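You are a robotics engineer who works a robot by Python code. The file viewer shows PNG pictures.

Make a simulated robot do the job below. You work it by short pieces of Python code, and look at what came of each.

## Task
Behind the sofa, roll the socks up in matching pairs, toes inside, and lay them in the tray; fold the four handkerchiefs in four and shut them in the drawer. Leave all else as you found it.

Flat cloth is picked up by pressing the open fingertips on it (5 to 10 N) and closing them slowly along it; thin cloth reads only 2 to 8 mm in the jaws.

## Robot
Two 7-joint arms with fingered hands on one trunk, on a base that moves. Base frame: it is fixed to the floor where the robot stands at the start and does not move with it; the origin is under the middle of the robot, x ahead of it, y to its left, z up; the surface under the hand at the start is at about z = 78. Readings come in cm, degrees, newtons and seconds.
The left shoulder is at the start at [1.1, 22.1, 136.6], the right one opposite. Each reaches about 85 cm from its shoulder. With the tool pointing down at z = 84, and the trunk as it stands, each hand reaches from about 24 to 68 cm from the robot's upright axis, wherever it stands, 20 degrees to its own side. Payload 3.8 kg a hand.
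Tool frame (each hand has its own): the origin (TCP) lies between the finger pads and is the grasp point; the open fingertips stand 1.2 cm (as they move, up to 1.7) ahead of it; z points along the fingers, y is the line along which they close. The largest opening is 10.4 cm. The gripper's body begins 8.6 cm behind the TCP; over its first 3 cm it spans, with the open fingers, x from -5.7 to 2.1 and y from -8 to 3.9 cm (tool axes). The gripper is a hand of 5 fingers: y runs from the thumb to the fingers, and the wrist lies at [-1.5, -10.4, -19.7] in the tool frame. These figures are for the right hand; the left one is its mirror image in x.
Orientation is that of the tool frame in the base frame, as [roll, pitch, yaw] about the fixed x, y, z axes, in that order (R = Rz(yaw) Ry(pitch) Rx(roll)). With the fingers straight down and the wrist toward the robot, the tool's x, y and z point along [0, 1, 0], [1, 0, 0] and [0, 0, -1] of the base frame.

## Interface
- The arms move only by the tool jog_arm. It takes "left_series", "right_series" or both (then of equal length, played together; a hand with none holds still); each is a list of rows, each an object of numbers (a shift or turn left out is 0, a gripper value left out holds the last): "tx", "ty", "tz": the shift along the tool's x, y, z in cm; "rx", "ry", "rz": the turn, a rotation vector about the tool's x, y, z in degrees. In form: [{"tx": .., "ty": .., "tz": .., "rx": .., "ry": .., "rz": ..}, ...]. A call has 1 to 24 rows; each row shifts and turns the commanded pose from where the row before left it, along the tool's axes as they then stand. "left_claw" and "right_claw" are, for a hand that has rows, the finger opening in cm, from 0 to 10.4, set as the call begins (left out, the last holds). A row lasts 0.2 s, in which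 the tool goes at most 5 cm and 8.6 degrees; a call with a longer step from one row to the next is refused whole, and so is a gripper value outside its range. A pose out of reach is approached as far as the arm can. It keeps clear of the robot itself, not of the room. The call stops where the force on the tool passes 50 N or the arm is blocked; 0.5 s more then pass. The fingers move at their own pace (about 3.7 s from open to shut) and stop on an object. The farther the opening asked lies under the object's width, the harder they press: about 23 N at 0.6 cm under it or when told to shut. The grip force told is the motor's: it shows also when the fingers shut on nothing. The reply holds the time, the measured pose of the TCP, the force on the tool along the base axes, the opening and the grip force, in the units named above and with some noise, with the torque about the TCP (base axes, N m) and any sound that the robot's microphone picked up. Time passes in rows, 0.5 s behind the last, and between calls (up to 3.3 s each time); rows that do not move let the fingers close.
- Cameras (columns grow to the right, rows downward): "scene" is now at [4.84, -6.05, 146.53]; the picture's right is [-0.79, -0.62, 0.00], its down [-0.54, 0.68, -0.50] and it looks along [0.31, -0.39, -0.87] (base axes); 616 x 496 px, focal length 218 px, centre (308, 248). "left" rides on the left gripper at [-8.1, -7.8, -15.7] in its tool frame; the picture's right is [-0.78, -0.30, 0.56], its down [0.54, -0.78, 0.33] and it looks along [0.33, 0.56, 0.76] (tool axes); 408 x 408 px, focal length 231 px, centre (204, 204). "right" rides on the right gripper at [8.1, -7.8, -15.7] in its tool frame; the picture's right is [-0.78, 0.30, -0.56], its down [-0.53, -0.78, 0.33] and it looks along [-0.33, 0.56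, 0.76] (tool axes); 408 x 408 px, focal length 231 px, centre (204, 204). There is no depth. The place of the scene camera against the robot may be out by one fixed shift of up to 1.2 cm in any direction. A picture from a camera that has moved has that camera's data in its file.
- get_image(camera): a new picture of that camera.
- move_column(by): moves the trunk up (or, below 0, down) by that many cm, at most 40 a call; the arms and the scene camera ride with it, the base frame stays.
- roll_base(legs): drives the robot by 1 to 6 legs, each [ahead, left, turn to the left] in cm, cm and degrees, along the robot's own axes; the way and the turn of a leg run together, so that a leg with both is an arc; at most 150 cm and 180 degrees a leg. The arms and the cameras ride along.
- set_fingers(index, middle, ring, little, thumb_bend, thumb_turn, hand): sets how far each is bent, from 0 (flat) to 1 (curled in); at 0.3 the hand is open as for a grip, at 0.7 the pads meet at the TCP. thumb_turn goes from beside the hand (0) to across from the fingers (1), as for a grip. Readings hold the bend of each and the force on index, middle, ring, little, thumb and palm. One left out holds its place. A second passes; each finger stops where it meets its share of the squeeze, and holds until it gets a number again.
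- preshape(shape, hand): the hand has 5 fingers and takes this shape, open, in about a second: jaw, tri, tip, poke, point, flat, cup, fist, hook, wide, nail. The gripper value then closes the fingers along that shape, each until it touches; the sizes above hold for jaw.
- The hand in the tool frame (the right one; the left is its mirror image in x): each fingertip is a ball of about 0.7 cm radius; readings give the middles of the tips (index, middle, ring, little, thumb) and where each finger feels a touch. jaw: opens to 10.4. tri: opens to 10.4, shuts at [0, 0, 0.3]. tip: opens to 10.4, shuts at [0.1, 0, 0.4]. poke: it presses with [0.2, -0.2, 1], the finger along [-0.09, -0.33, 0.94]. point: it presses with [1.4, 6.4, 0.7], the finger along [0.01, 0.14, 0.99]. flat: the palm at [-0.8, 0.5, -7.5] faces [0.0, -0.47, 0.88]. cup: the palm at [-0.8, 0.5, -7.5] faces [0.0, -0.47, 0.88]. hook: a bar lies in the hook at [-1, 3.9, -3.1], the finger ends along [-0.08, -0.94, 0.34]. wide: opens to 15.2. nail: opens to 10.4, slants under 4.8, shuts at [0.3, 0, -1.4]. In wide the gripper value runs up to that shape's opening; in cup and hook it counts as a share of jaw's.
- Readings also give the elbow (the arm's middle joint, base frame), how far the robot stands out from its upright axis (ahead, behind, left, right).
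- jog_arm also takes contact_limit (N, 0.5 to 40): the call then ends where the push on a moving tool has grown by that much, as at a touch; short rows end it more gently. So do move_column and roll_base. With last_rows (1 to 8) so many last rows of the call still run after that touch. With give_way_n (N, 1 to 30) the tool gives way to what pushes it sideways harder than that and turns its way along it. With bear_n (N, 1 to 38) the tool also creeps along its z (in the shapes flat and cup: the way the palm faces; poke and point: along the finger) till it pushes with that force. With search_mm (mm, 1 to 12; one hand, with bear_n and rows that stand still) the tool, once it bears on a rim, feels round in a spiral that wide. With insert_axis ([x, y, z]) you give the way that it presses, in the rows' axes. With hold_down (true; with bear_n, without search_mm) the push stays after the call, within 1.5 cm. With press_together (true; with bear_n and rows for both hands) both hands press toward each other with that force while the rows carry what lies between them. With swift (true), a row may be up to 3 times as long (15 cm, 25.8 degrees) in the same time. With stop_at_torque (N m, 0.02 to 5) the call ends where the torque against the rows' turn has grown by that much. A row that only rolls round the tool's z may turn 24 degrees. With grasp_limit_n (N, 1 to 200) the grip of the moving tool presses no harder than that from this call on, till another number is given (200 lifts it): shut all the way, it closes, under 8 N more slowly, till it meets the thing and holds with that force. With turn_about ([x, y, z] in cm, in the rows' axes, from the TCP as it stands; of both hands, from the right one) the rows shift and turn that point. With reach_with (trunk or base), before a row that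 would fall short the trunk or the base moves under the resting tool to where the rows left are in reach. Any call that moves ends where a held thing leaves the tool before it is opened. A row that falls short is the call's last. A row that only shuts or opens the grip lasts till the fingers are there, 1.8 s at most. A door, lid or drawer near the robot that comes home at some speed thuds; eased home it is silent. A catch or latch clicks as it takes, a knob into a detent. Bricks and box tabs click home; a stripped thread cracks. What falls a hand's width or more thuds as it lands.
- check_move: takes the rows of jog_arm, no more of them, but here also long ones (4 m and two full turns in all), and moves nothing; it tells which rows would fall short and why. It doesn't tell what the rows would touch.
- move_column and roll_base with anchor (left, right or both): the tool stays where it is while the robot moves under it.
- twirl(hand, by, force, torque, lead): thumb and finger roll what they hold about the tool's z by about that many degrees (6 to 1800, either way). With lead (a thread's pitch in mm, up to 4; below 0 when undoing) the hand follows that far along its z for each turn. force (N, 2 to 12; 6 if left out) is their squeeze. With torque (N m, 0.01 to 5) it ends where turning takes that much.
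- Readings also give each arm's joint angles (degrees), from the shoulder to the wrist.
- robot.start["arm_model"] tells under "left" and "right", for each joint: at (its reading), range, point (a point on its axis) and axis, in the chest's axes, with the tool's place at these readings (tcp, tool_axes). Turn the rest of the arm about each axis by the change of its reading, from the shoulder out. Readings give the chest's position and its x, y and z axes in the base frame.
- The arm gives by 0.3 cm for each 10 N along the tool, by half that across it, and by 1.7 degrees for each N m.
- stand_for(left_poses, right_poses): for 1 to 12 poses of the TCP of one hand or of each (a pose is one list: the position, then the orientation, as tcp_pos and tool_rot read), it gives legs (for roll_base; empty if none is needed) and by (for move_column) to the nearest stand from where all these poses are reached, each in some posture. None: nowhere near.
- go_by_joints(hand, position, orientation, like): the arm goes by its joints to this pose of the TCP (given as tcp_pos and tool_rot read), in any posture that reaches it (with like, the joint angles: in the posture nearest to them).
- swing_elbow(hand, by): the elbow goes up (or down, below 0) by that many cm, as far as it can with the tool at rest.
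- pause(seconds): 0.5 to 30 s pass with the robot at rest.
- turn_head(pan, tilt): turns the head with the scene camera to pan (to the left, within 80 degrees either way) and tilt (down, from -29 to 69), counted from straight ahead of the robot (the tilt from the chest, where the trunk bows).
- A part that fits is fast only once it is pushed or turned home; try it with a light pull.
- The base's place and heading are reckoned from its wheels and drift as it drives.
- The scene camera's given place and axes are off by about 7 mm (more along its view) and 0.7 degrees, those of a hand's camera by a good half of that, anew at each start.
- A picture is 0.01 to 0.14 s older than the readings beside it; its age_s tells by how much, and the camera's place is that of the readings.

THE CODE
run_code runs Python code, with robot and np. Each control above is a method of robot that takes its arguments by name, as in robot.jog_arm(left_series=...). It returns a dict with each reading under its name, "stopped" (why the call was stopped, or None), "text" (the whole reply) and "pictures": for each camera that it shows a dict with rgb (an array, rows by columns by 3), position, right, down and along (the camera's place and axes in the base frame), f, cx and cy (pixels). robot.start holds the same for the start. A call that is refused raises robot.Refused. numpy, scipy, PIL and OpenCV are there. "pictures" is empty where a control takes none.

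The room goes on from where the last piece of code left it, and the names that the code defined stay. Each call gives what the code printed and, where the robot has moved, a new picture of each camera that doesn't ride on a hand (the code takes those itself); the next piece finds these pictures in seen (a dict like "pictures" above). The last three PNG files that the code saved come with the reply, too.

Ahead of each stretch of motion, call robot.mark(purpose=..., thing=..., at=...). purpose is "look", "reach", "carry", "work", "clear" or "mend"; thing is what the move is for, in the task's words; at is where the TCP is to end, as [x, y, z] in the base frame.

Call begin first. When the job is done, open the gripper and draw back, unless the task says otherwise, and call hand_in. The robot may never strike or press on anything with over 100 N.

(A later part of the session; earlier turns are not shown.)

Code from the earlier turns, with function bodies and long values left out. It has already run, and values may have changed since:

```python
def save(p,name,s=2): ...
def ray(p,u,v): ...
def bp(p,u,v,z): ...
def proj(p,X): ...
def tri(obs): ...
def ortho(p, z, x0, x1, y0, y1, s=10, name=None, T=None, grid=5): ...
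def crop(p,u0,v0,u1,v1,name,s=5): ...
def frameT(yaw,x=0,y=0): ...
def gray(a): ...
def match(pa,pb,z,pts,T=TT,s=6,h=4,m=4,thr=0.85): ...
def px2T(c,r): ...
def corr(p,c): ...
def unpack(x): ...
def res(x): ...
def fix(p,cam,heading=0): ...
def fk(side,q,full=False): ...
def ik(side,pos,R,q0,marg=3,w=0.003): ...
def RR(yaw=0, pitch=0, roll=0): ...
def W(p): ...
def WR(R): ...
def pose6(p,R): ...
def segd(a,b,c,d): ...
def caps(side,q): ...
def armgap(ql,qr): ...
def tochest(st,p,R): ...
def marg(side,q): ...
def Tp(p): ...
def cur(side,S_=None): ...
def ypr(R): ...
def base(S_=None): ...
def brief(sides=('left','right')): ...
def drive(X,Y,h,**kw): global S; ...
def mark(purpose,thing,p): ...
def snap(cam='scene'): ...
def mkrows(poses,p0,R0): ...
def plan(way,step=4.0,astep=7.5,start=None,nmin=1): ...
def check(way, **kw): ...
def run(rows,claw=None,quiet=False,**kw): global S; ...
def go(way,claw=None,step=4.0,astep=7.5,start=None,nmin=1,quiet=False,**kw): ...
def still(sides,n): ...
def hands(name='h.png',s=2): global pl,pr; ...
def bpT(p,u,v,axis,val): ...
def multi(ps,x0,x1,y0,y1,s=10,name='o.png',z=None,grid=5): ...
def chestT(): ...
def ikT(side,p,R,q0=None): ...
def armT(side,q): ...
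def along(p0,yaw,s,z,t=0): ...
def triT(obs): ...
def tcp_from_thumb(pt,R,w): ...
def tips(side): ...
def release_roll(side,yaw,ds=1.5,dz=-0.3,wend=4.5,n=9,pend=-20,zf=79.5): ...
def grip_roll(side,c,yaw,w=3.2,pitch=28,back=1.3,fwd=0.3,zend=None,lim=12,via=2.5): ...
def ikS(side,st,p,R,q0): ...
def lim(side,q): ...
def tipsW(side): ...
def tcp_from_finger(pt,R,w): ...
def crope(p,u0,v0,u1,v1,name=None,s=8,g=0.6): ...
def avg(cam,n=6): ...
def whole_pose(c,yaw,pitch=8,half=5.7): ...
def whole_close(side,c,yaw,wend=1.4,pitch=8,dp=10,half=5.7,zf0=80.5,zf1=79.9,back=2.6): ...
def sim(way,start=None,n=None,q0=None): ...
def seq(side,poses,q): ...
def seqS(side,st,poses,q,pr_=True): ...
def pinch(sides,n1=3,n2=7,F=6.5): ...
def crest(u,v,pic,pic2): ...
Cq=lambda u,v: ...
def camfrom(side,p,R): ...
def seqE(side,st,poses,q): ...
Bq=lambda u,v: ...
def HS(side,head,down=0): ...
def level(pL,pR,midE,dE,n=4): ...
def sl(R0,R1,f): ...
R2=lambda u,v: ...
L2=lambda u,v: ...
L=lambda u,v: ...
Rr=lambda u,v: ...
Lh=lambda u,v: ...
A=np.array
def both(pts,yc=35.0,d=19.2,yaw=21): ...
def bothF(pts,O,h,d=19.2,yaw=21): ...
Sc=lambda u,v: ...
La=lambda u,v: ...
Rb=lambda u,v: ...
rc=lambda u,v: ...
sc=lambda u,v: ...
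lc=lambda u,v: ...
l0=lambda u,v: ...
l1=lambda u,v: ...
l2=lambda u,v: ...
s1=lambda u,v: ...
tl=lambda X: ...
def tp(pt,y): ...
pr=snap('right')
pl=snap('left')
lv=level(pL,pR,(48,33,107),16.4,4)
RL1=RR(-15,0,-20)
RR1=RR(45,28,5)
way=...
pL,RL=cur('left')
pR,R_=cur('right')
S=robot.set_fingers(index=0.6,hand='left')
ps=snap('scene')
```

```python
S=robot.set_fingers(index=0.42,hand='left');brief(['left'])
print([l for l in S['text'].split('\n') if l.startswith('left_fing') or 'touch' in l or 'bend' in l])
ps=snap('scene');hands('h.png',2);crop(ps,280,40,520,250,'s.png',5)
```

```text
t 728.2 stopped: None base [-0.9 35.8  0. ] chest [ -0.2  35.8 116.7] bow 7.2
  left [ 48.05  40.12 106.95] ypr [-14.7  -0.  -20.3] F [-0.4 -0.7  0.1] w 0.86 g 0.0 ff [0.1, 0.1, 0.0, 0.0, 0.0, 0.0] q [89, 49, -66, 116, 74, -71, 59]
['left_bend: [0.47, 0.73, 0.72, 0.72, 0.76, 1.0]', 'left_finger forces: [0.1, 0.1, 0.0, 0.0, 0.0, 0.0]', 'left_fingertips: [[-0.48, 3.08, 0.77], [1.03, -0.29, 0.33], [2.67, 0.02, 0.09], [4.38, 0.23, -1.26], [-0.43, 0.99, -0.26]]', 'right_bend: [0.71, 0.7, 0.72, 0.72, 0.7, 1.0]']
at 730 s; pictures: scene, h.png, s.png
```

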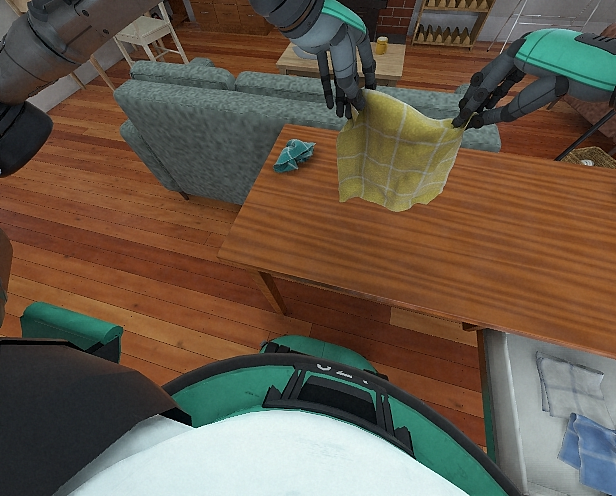

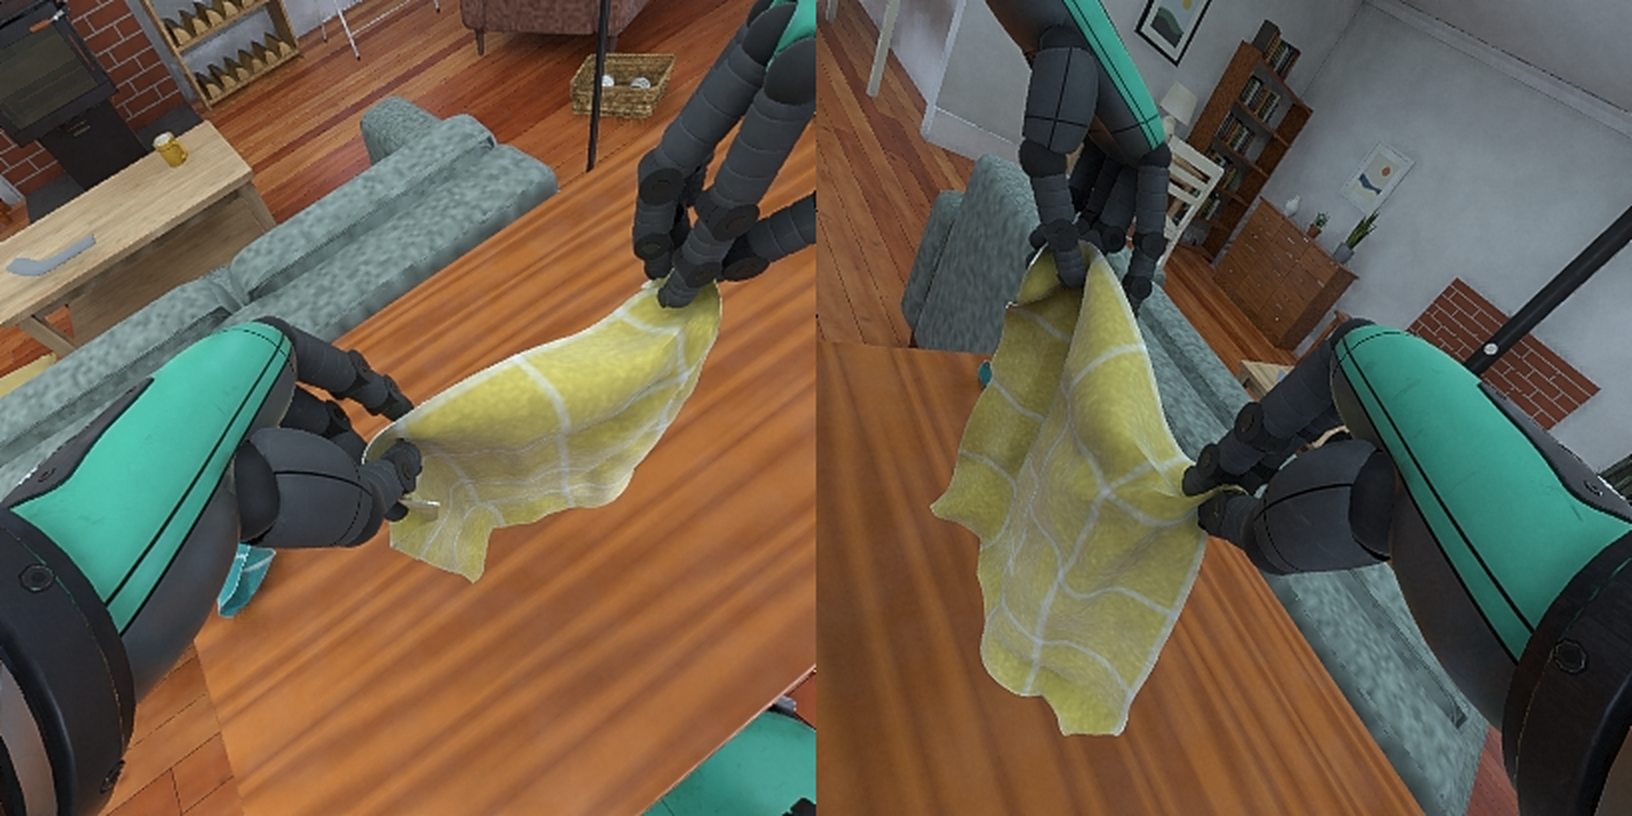

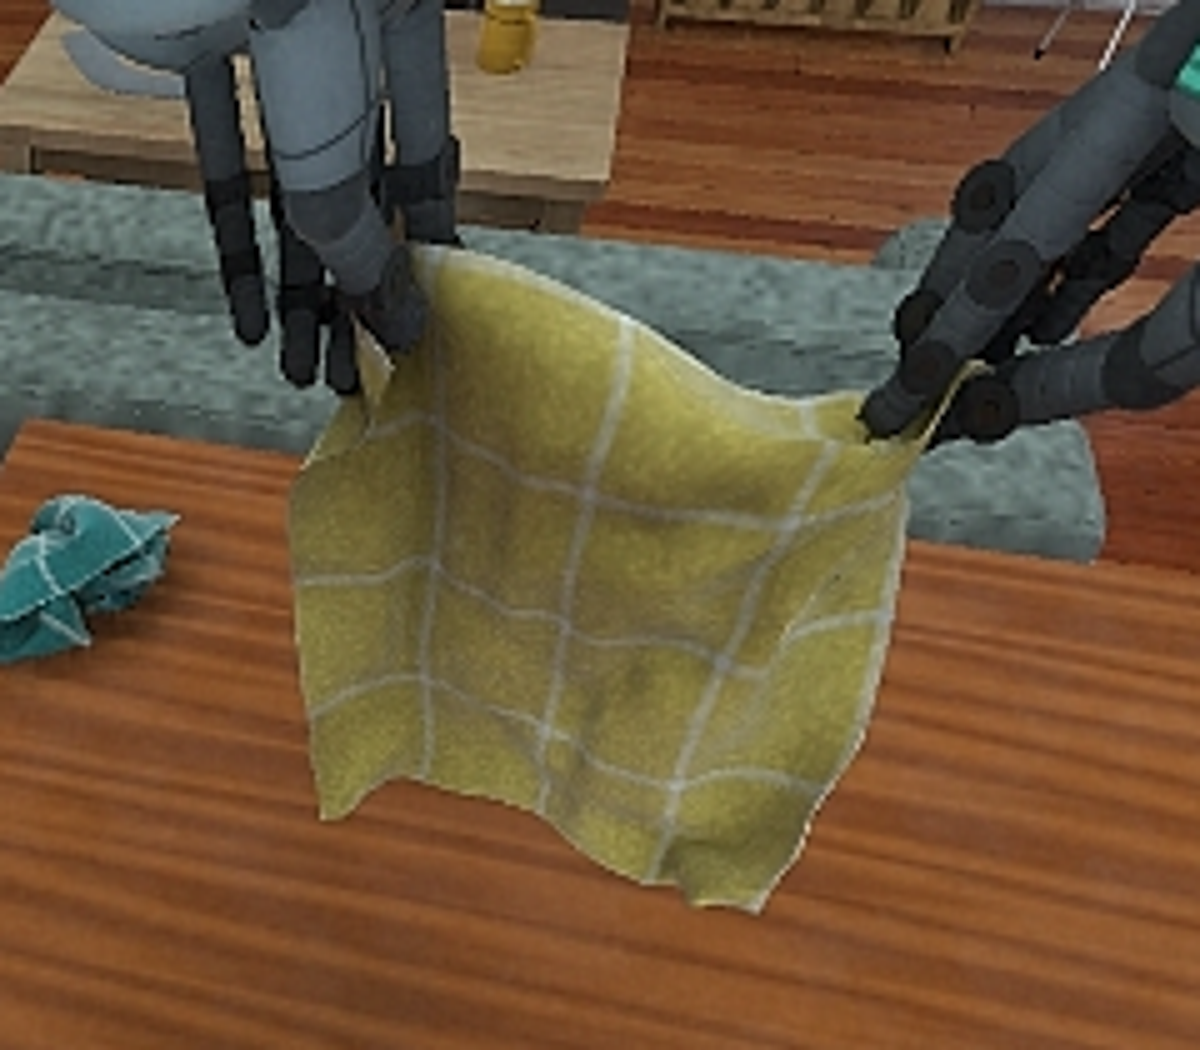

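```python
S=robot.set_fingers(index=0.8,hand='left');brief(['left'])
print([l for l in S['text'].split('\n') if l.startswith('left_fing') or 'touch' in l or 'bend' in l])
ps=snap('scene');hands('h.png',2);crop(ps,280,40,520,250,'s.png',5)
```

```text
t 732.9 stopped: None base [-0.9 35.8  0. ] chest [ -0.2  35.8 116.7] bow 7.2
  left [ 48.05  40.12 106.95] ypr [-14.7  -0.  -20.3] F [-0.5 -0.5  0.1] w 0.0 g 0.1 ff [0.1, 0.1, 0.1, 0.0, 0.0, 0.0] q [89, 49, -66, 116, 74, -71, 59]
['left_bend: [0.6, 0.73, 0.72, 0.72, 0.76, 1.0]', 'left_finger forces: [0.1, 0.1, 0.1, 0.0, 0.0, 0.0]', 'left_fingertips: [[-0.78, 2.23, 0.34], [1.03, -0.29, 0.33], [2.67, 0.02, 0.09], [4.38, 0.23, -1.26], [-0.43, 0.99, -0.26]]', 'right_bend: [0.71, 0.7, 0.72, 0.72, 0.7, 1.0]']
at 734 s; pictures: scene, h.png, s.png
```

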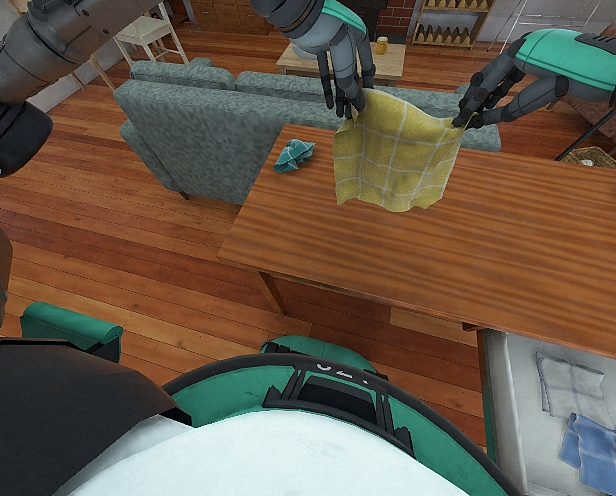

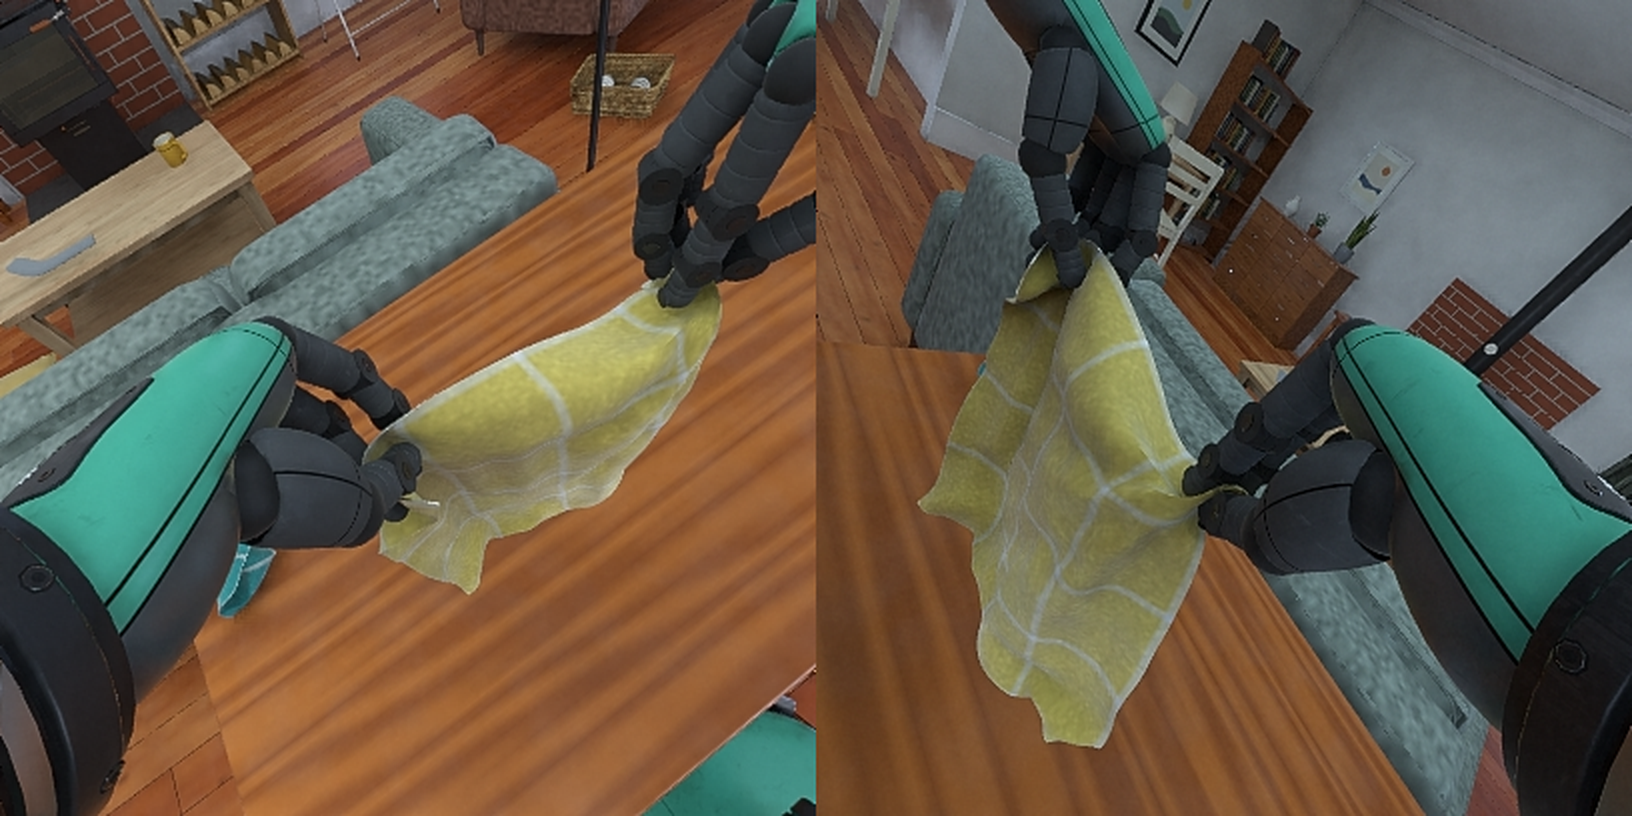

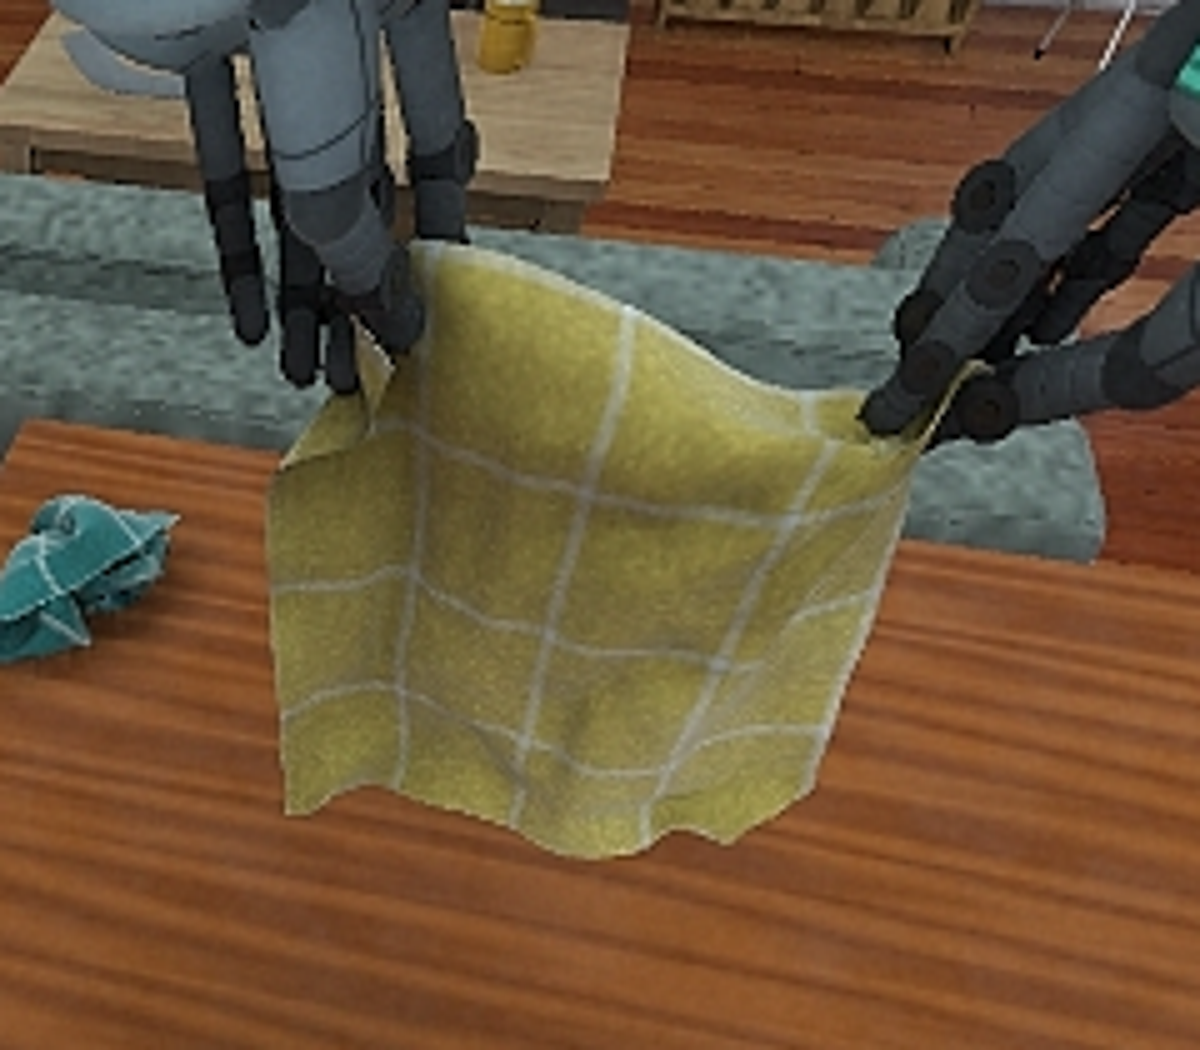

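```python
oL=A([-0.6,1.6,0.05]);oR=A([0.1,-0.2,0.35])
def bothM(pts,d=17.3):
    out={'left':[],'right':[]}
    for x,y,z,hh,pl_,pr_ in pts:
        b=np.radians(hh);v=A([-np.sin(b),np.cos(b)]);m=A([x,y])
        RL=RR(-15+hh,pl_,-12);R2=RR(50+hh,pr_,3)
        out['left'].append((A([*(m+v*d/2),z])-RL@oL,RL));out['right'].append((A([*(m-v*d/2),z])-R2@oR,R2))
    return out
pL,RL=cur('left');pR,R_=cur('right');print((pL+RL@oL).round(1),(pR+R_@oR).round(1))
w1=bothM([(56,32,106,0,5,28),(63,32,104,0,10,28),(61,32,101.5,0,10,28),(55,32,99.6,0,5,26),(49,32,98,0,0,24)])
Q=sim(w1,n=2)
w2=bothM([(44,32,93.5,0,-5,20),(41,32,88,0,-10,18),(46,32,88.3,0,-16,24),(50.5,32,84,0,-22,30),(54.5,32,80.2,0,-26,35)])
Q2=sim(w2,start={s:w1[s][-1] for s in w1},q0=Q,n=2)
```

```text
[ 49.4  39.2 107.1] [ 47.9  24.8 106.7]
 0 l [ 51.  41. 107.] e0.0 32j4 [ 90  47 -67 112  71 -71  55] r [ 52.  24. 107.] e0.0 29j4 [ 91  70 -78 115 101 -32  -7] gap 12.8
 2 l [ 59.  42. 105.] e0.0 46j4 [ 90  41 -70  98  65 -64  46] r [ 60.  23. 106.] e0.0 51j4 [ 87  56 -74  93 111 -37 -26] gap 13.6
 4 l [ 59.  42. 101.] e0.0 44j4 [ 85  42 -72 100  59 -59  48] r [ 60.  23. 102.] e0.0 52j4 [ 83  56 -75  92 112 -33 -30] gap 13.7
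 6 l [51. 42. 99.] e0.0 30j4 [ 84  48 -73 114  60 -65  56] r [53. 23. 99.] e0.0 33j4 [ 83  67 -79 111 102 -29 -18] gap 13.5
 7 l [48. 42. 98.] e0.0 24j4 [ 83  51 -74 120  61 -69  60] r [49. 23. 98.] e0.0 25j4 [ 82  73 -81 119  96 -27 -11] gap 13.4
 0 l [45. 42. 96.] e0.0 19j4 [ 81  52 -75 125  60 -70  63] r [46. 23. 96.] e0.0 20j4 [ 81  76 -83 124  89 -26  -6] gap 13.3
 2 l [40. 42. 89.] e0.0 16j4 [ 75  53 -80 128  54 -68  67] r [42. 23. 89.] e0.0 14j4 [ 73  78 -88 130  72 -21   4] gap 13.0
 4 l [45. 42. 89.] e0.0 33j4 [ 78  45 -79 111  66 -71  56] r [47. 23. 89.] e0.0 25j4 [ 71  73 -87 119  89 -14 -15] gap 13.2
 6 l [51. 42. 83.] e0.0 45j6 [ 76  34 -80  88  72 -70  44] r [52. 23. 83.] e0.0 43j4 [ 43  60 -60 101 121 -16 -61] gap 13.3
 7 l [53. 42. 81.] e0.0 46j6 [ 75  28 -80  75  74 -69  37] r [55. 23. 81.] e0.0 37j5 [ 36  50 -50  90 127 -22 -76] gap 13.4
at 734 s; pictures: none, as the robot has not moved
```

```python
print(armT('right',Q2['right']).round(0)[3:],armT('left',Q2['left']).round(0)[3:])
mark('work','yellow handkerchief (first fold)',w1['left'][-1][0])
go(w1,step=2.2,astep=4)
print(S['left_fingertips'],S['right_fingertips'])
ps=snap('scene');hands('h.png',2);crop(ps,280,60,520,270,'s.png',5)
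```

```text
[[15. -7. 99.]
 [25. -4. 95.]
 [44.  6. 91.]
 [47. 11. 89.]] [[ 29.  69. 107.]
 [ 38.  63. 105.]
 [ 54.  47. 102.]
 [ 54.  46.  97.]]
t 737.5 stopped: None base [-0.9 35.8  0. ] chest [ -0.3  35.8 116.6] bow 7.2
  left [47.62 41.38 97.94] ypr [-15.3   0.4 -12.1] F [-0.7 -7.8  0. ] w 0.0 g 0.0 ff [0.0, 0.0, 0.0, 0.1, 0.0, 0.0] q [82, 50, -72, 120, 60, -69, 59]
  right [49.08 23.55 98.49] ypr [49.4 24.4  3.4] F [0.6 7.4 0.4] w 0.0 g 11.9 ff [0.1, 0.1, 0.0, 0.0, 0.0, 0.0] q [85, 73, -84, 119, 96, -26, -10]
  ! left joints allow a turn about the tool's z of: [200.0, -130.0]
  ! right joints allow a turn about the tool's z of: [0.0, 0.0]
[[-0.86, 2.01, 0.33], [1.02, -0.53, 0.21], [2.67, 0.02, 0.09], [4.38, 0.23, -1.26], [-0.53, 0.84, -0.33]] [[1.06, 0.41, 0.55], [-1.08, 0.45, 0.56], [-2.68, -0.03, -0.03], [-4.37, 0.11, -1.18], [-0.22, -0.59, 0.37]]
at 739 s; pictures: scene, h.png, s.png
```

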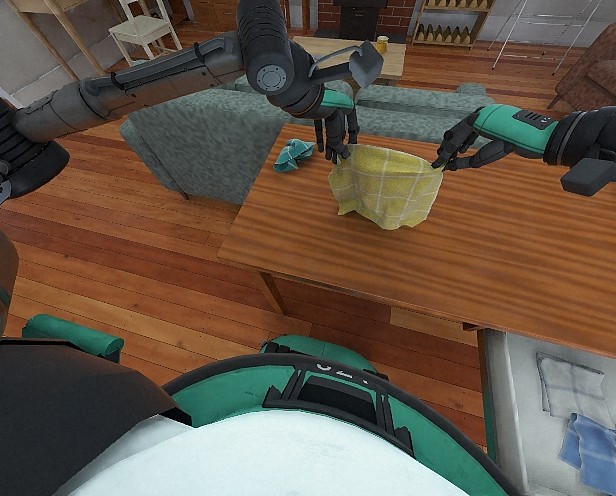

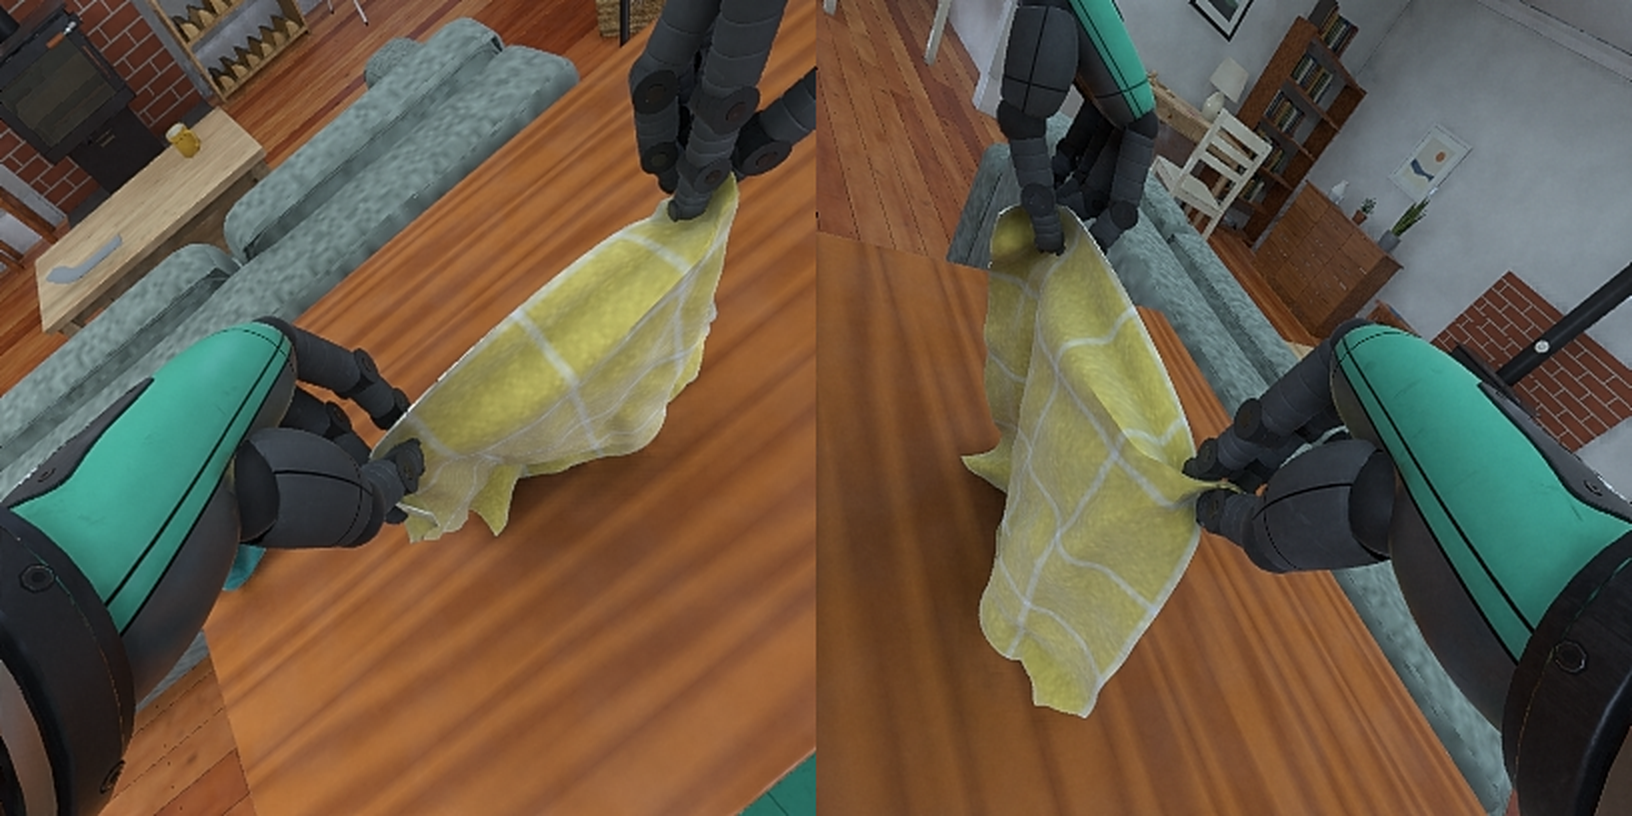

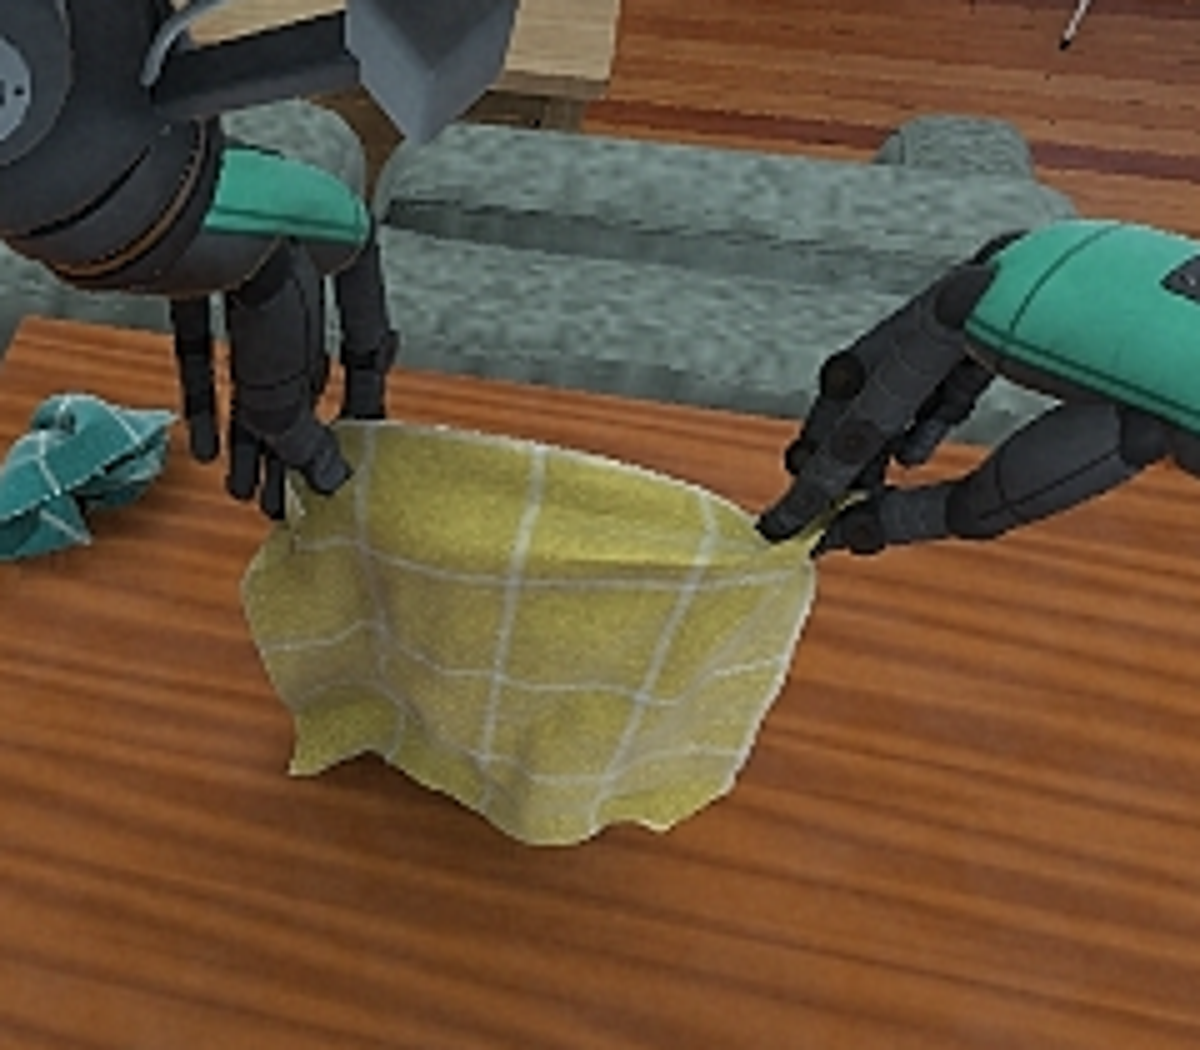

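```python
w=bothM([(48.5,32,97.8,0,0,24)],d=15.9)
go(w,nmin=2)
ps=snap('scene');hands('h.png',2);crop(ps,280,60,520,270,'s.png',5)
crop(pl,180,80,408,300,'l.png',5)
sc=lambda u,v:(ps,280+u/5,60+v/5)
print(triT([sc(292,772),(pl,498/2,535/2),(pr,(962-816)/2,458/2)]))
for pt in [(292,772),(385,755),(490,810),(550,845),(597,830),(662,830),(732,790)]: print(pt,bpT(*sc(*pt),2,78.0).round(1))
```

```text
t 739.2 stopped: None base [-0.9 35.8  0. ] chest [ -0.2  35.8 116.6] bow 7.2
  left [47.18 41.15 97.73] ypr [-15.   -0.  -11.6] F [-0.4 -3.4 -0.1] w 0.0 g 0.0 ff [0.0, 0.0, 0.1, 0.0, 0.1, 0.0] q [82, 50, -73, 121, 60, -70, 60]
  right [48.62 23.9  98.15] ypr [50.  23.7  3.2] F [0.5 2.3 0.2] w 0.0 g 11.7 ff [0.0, 0.0, 0.0, 0.1, 0.0, 0.1] q [85, 72, -84, 120, 94, -27, -8]
  ! left joints allow a turn about the tool's z of: [210.0, -130.0]
  ! right joints allow a turn about the tool's z of: [0.0, 0.0]
(array([48.68, 40.5 , 78.2 ]), np.float64(3.8))
(292, 772) [49.  40.7 78. ]
(385, 755) [51.4 36.  78. ]
(490, 810) [49. 30. 78.]
(550, 845) [47.5 26.7 78. ]
(597, 830) [49.1 24.4 78. ]
(662, 830) [49.9 21.2 78. ]
(732, 790) [53.4 17.7 78. ]
at 740 s; pictures: scene, h.png, s.png, l.png
```

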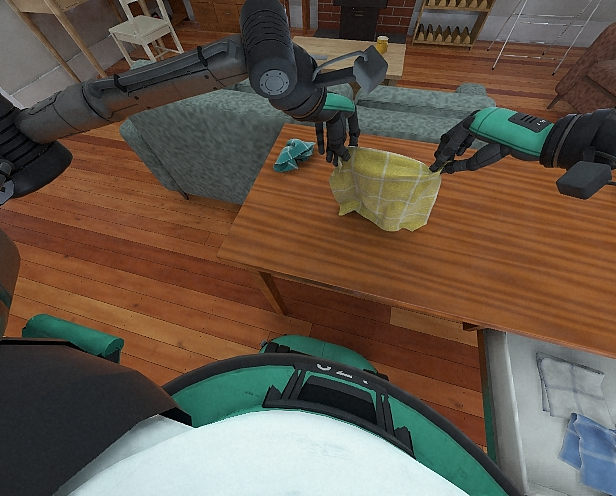

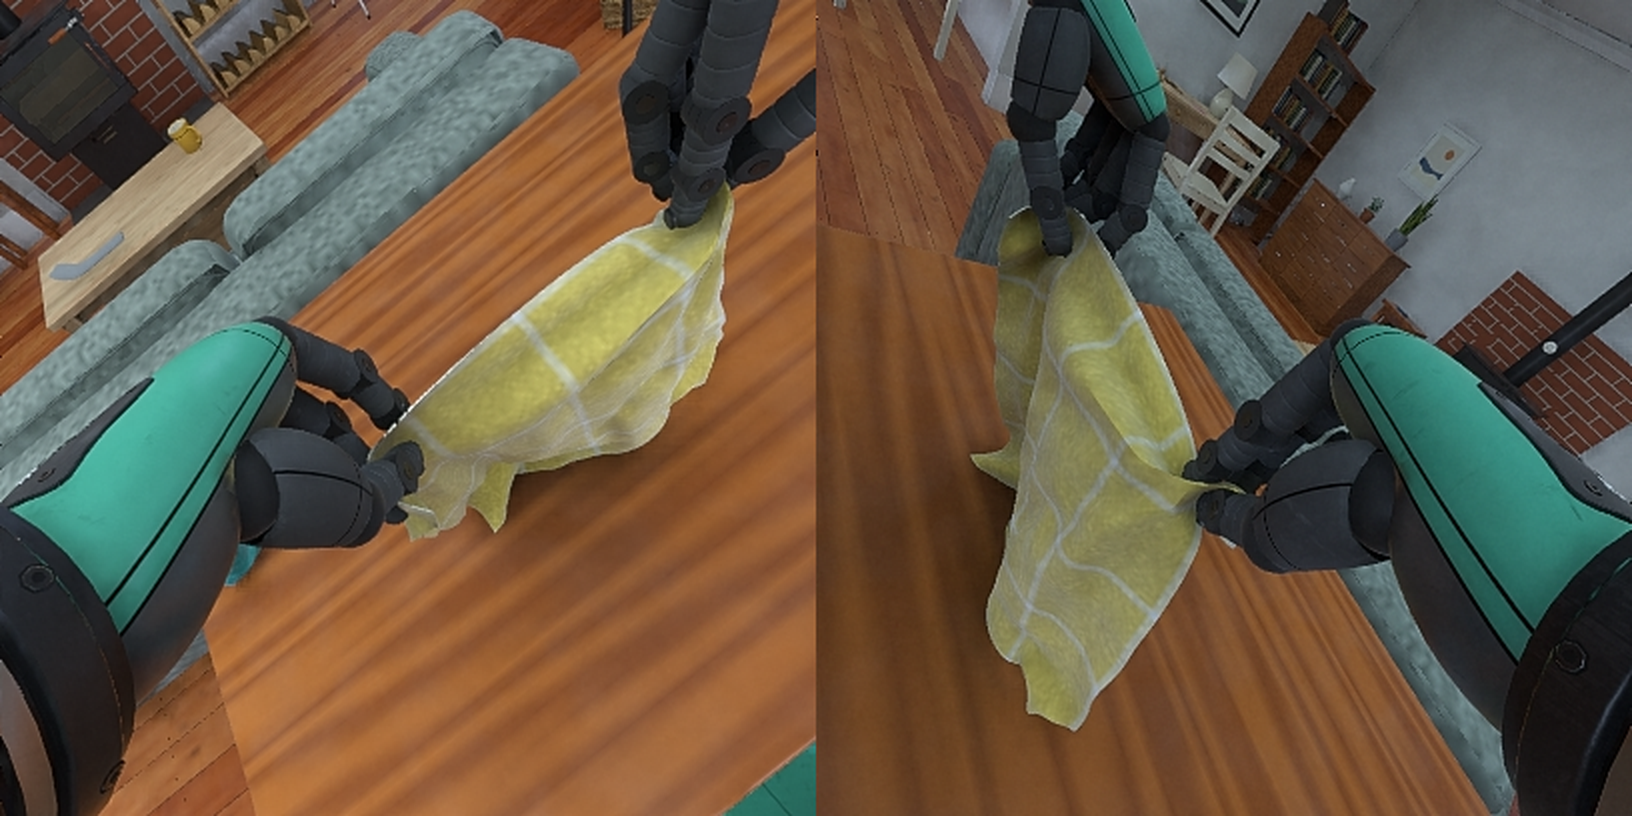

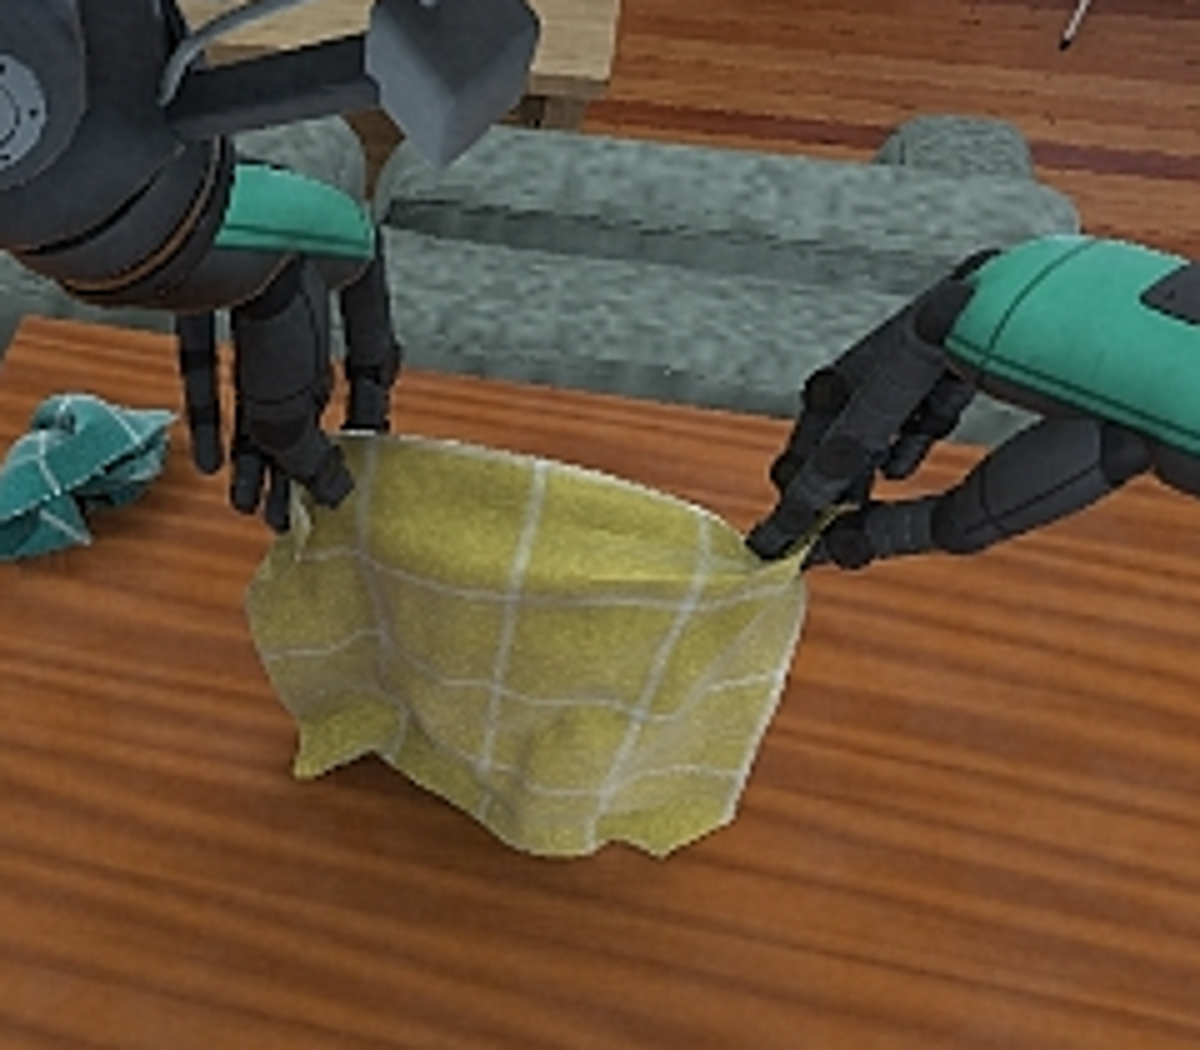

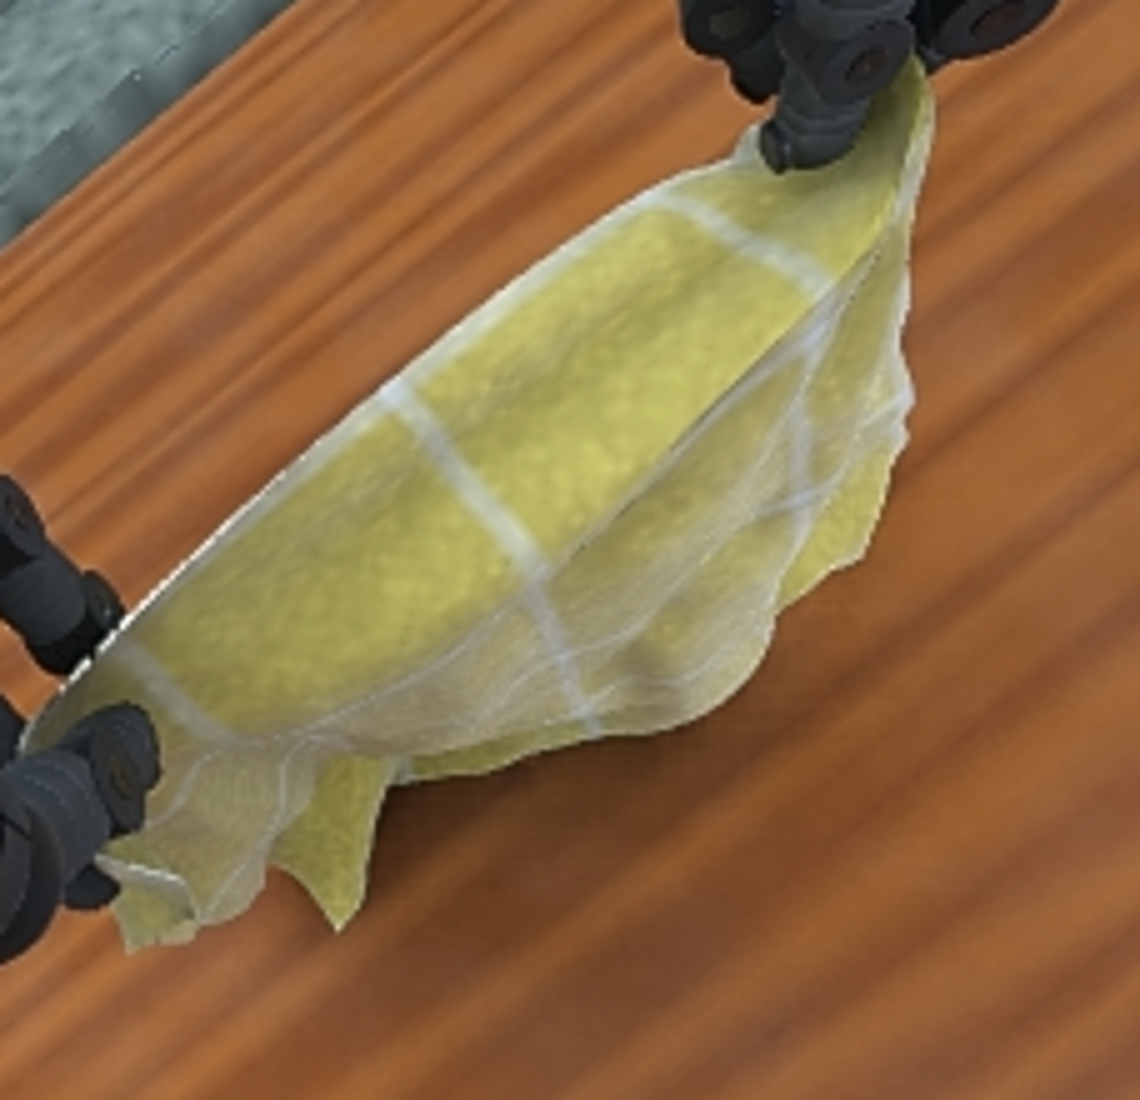

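```python
w1=bothM([(52,32,100,0,3,25),(61,32,100.3,0,8,27),(66,32,98.6,0,10,28),(63,32,96.6,0,8,27),(57,32,94.6,0,4,26),(52,32,93.6,0,0,24),(47.5,32,93.0,0,-3,22)],d=15.2)
mark('work','yellow handkerchief (first fold)',w1['left'][-1][0])
go(w1,step=1.9,astep=4)
print(S['left_fingertips'],S['right_fingertips'])
ps=snap('scene');hands('h.png',2);crop(ps,280,80,520,290,'s.png',5)
```

```text
t 744.2 stopped: None base [-0.9 35.8  0. ] chest [ -0.2  35.8 116.6] bow 7.2
  left [46.   40.65 93.02] ypr [-14.6  -3.3 -12.1] F [-0.2 -0.7  0.2] w 0.0 g 0.0 ff [0.0, 0.0, 0.0, 0.0, 0.1, 0.1] q [78, 49, -76, 120, 56, -68, 62]
  right [47.61 24.2  93.34] ypr [50.  21.9  2.6] F [ 0.  -0.1  0. ] w 0.0 g 11.9 ff [0.1, 0.0, 0.1, 0.1, 0.0, 0.0] q [81, 72, -88, 121, 85, -23, -4]
  ! left joints allow a turn about the tool's z of: [210.0, -150.0]
  ! right joints allow a turn about the tool's z of: [0.0, 0.0]
[[-0.86, 2.01, 0.33], [1.02, -0.53, 0.21], [2.67, 0.02, 0.09], [4.38, 0.23, -1.26], [-0.37, 0.9, -0.27]] [[0.89, 0.16, 0.46], [-1.08, 0.45, 0.56], [-2.68, -0.03, -0.03], [-4.37, 0.11, -1.18], [-0.22, -0.59, 0.37]]
at 745 s; pictures: scene, h.png, s.png
```

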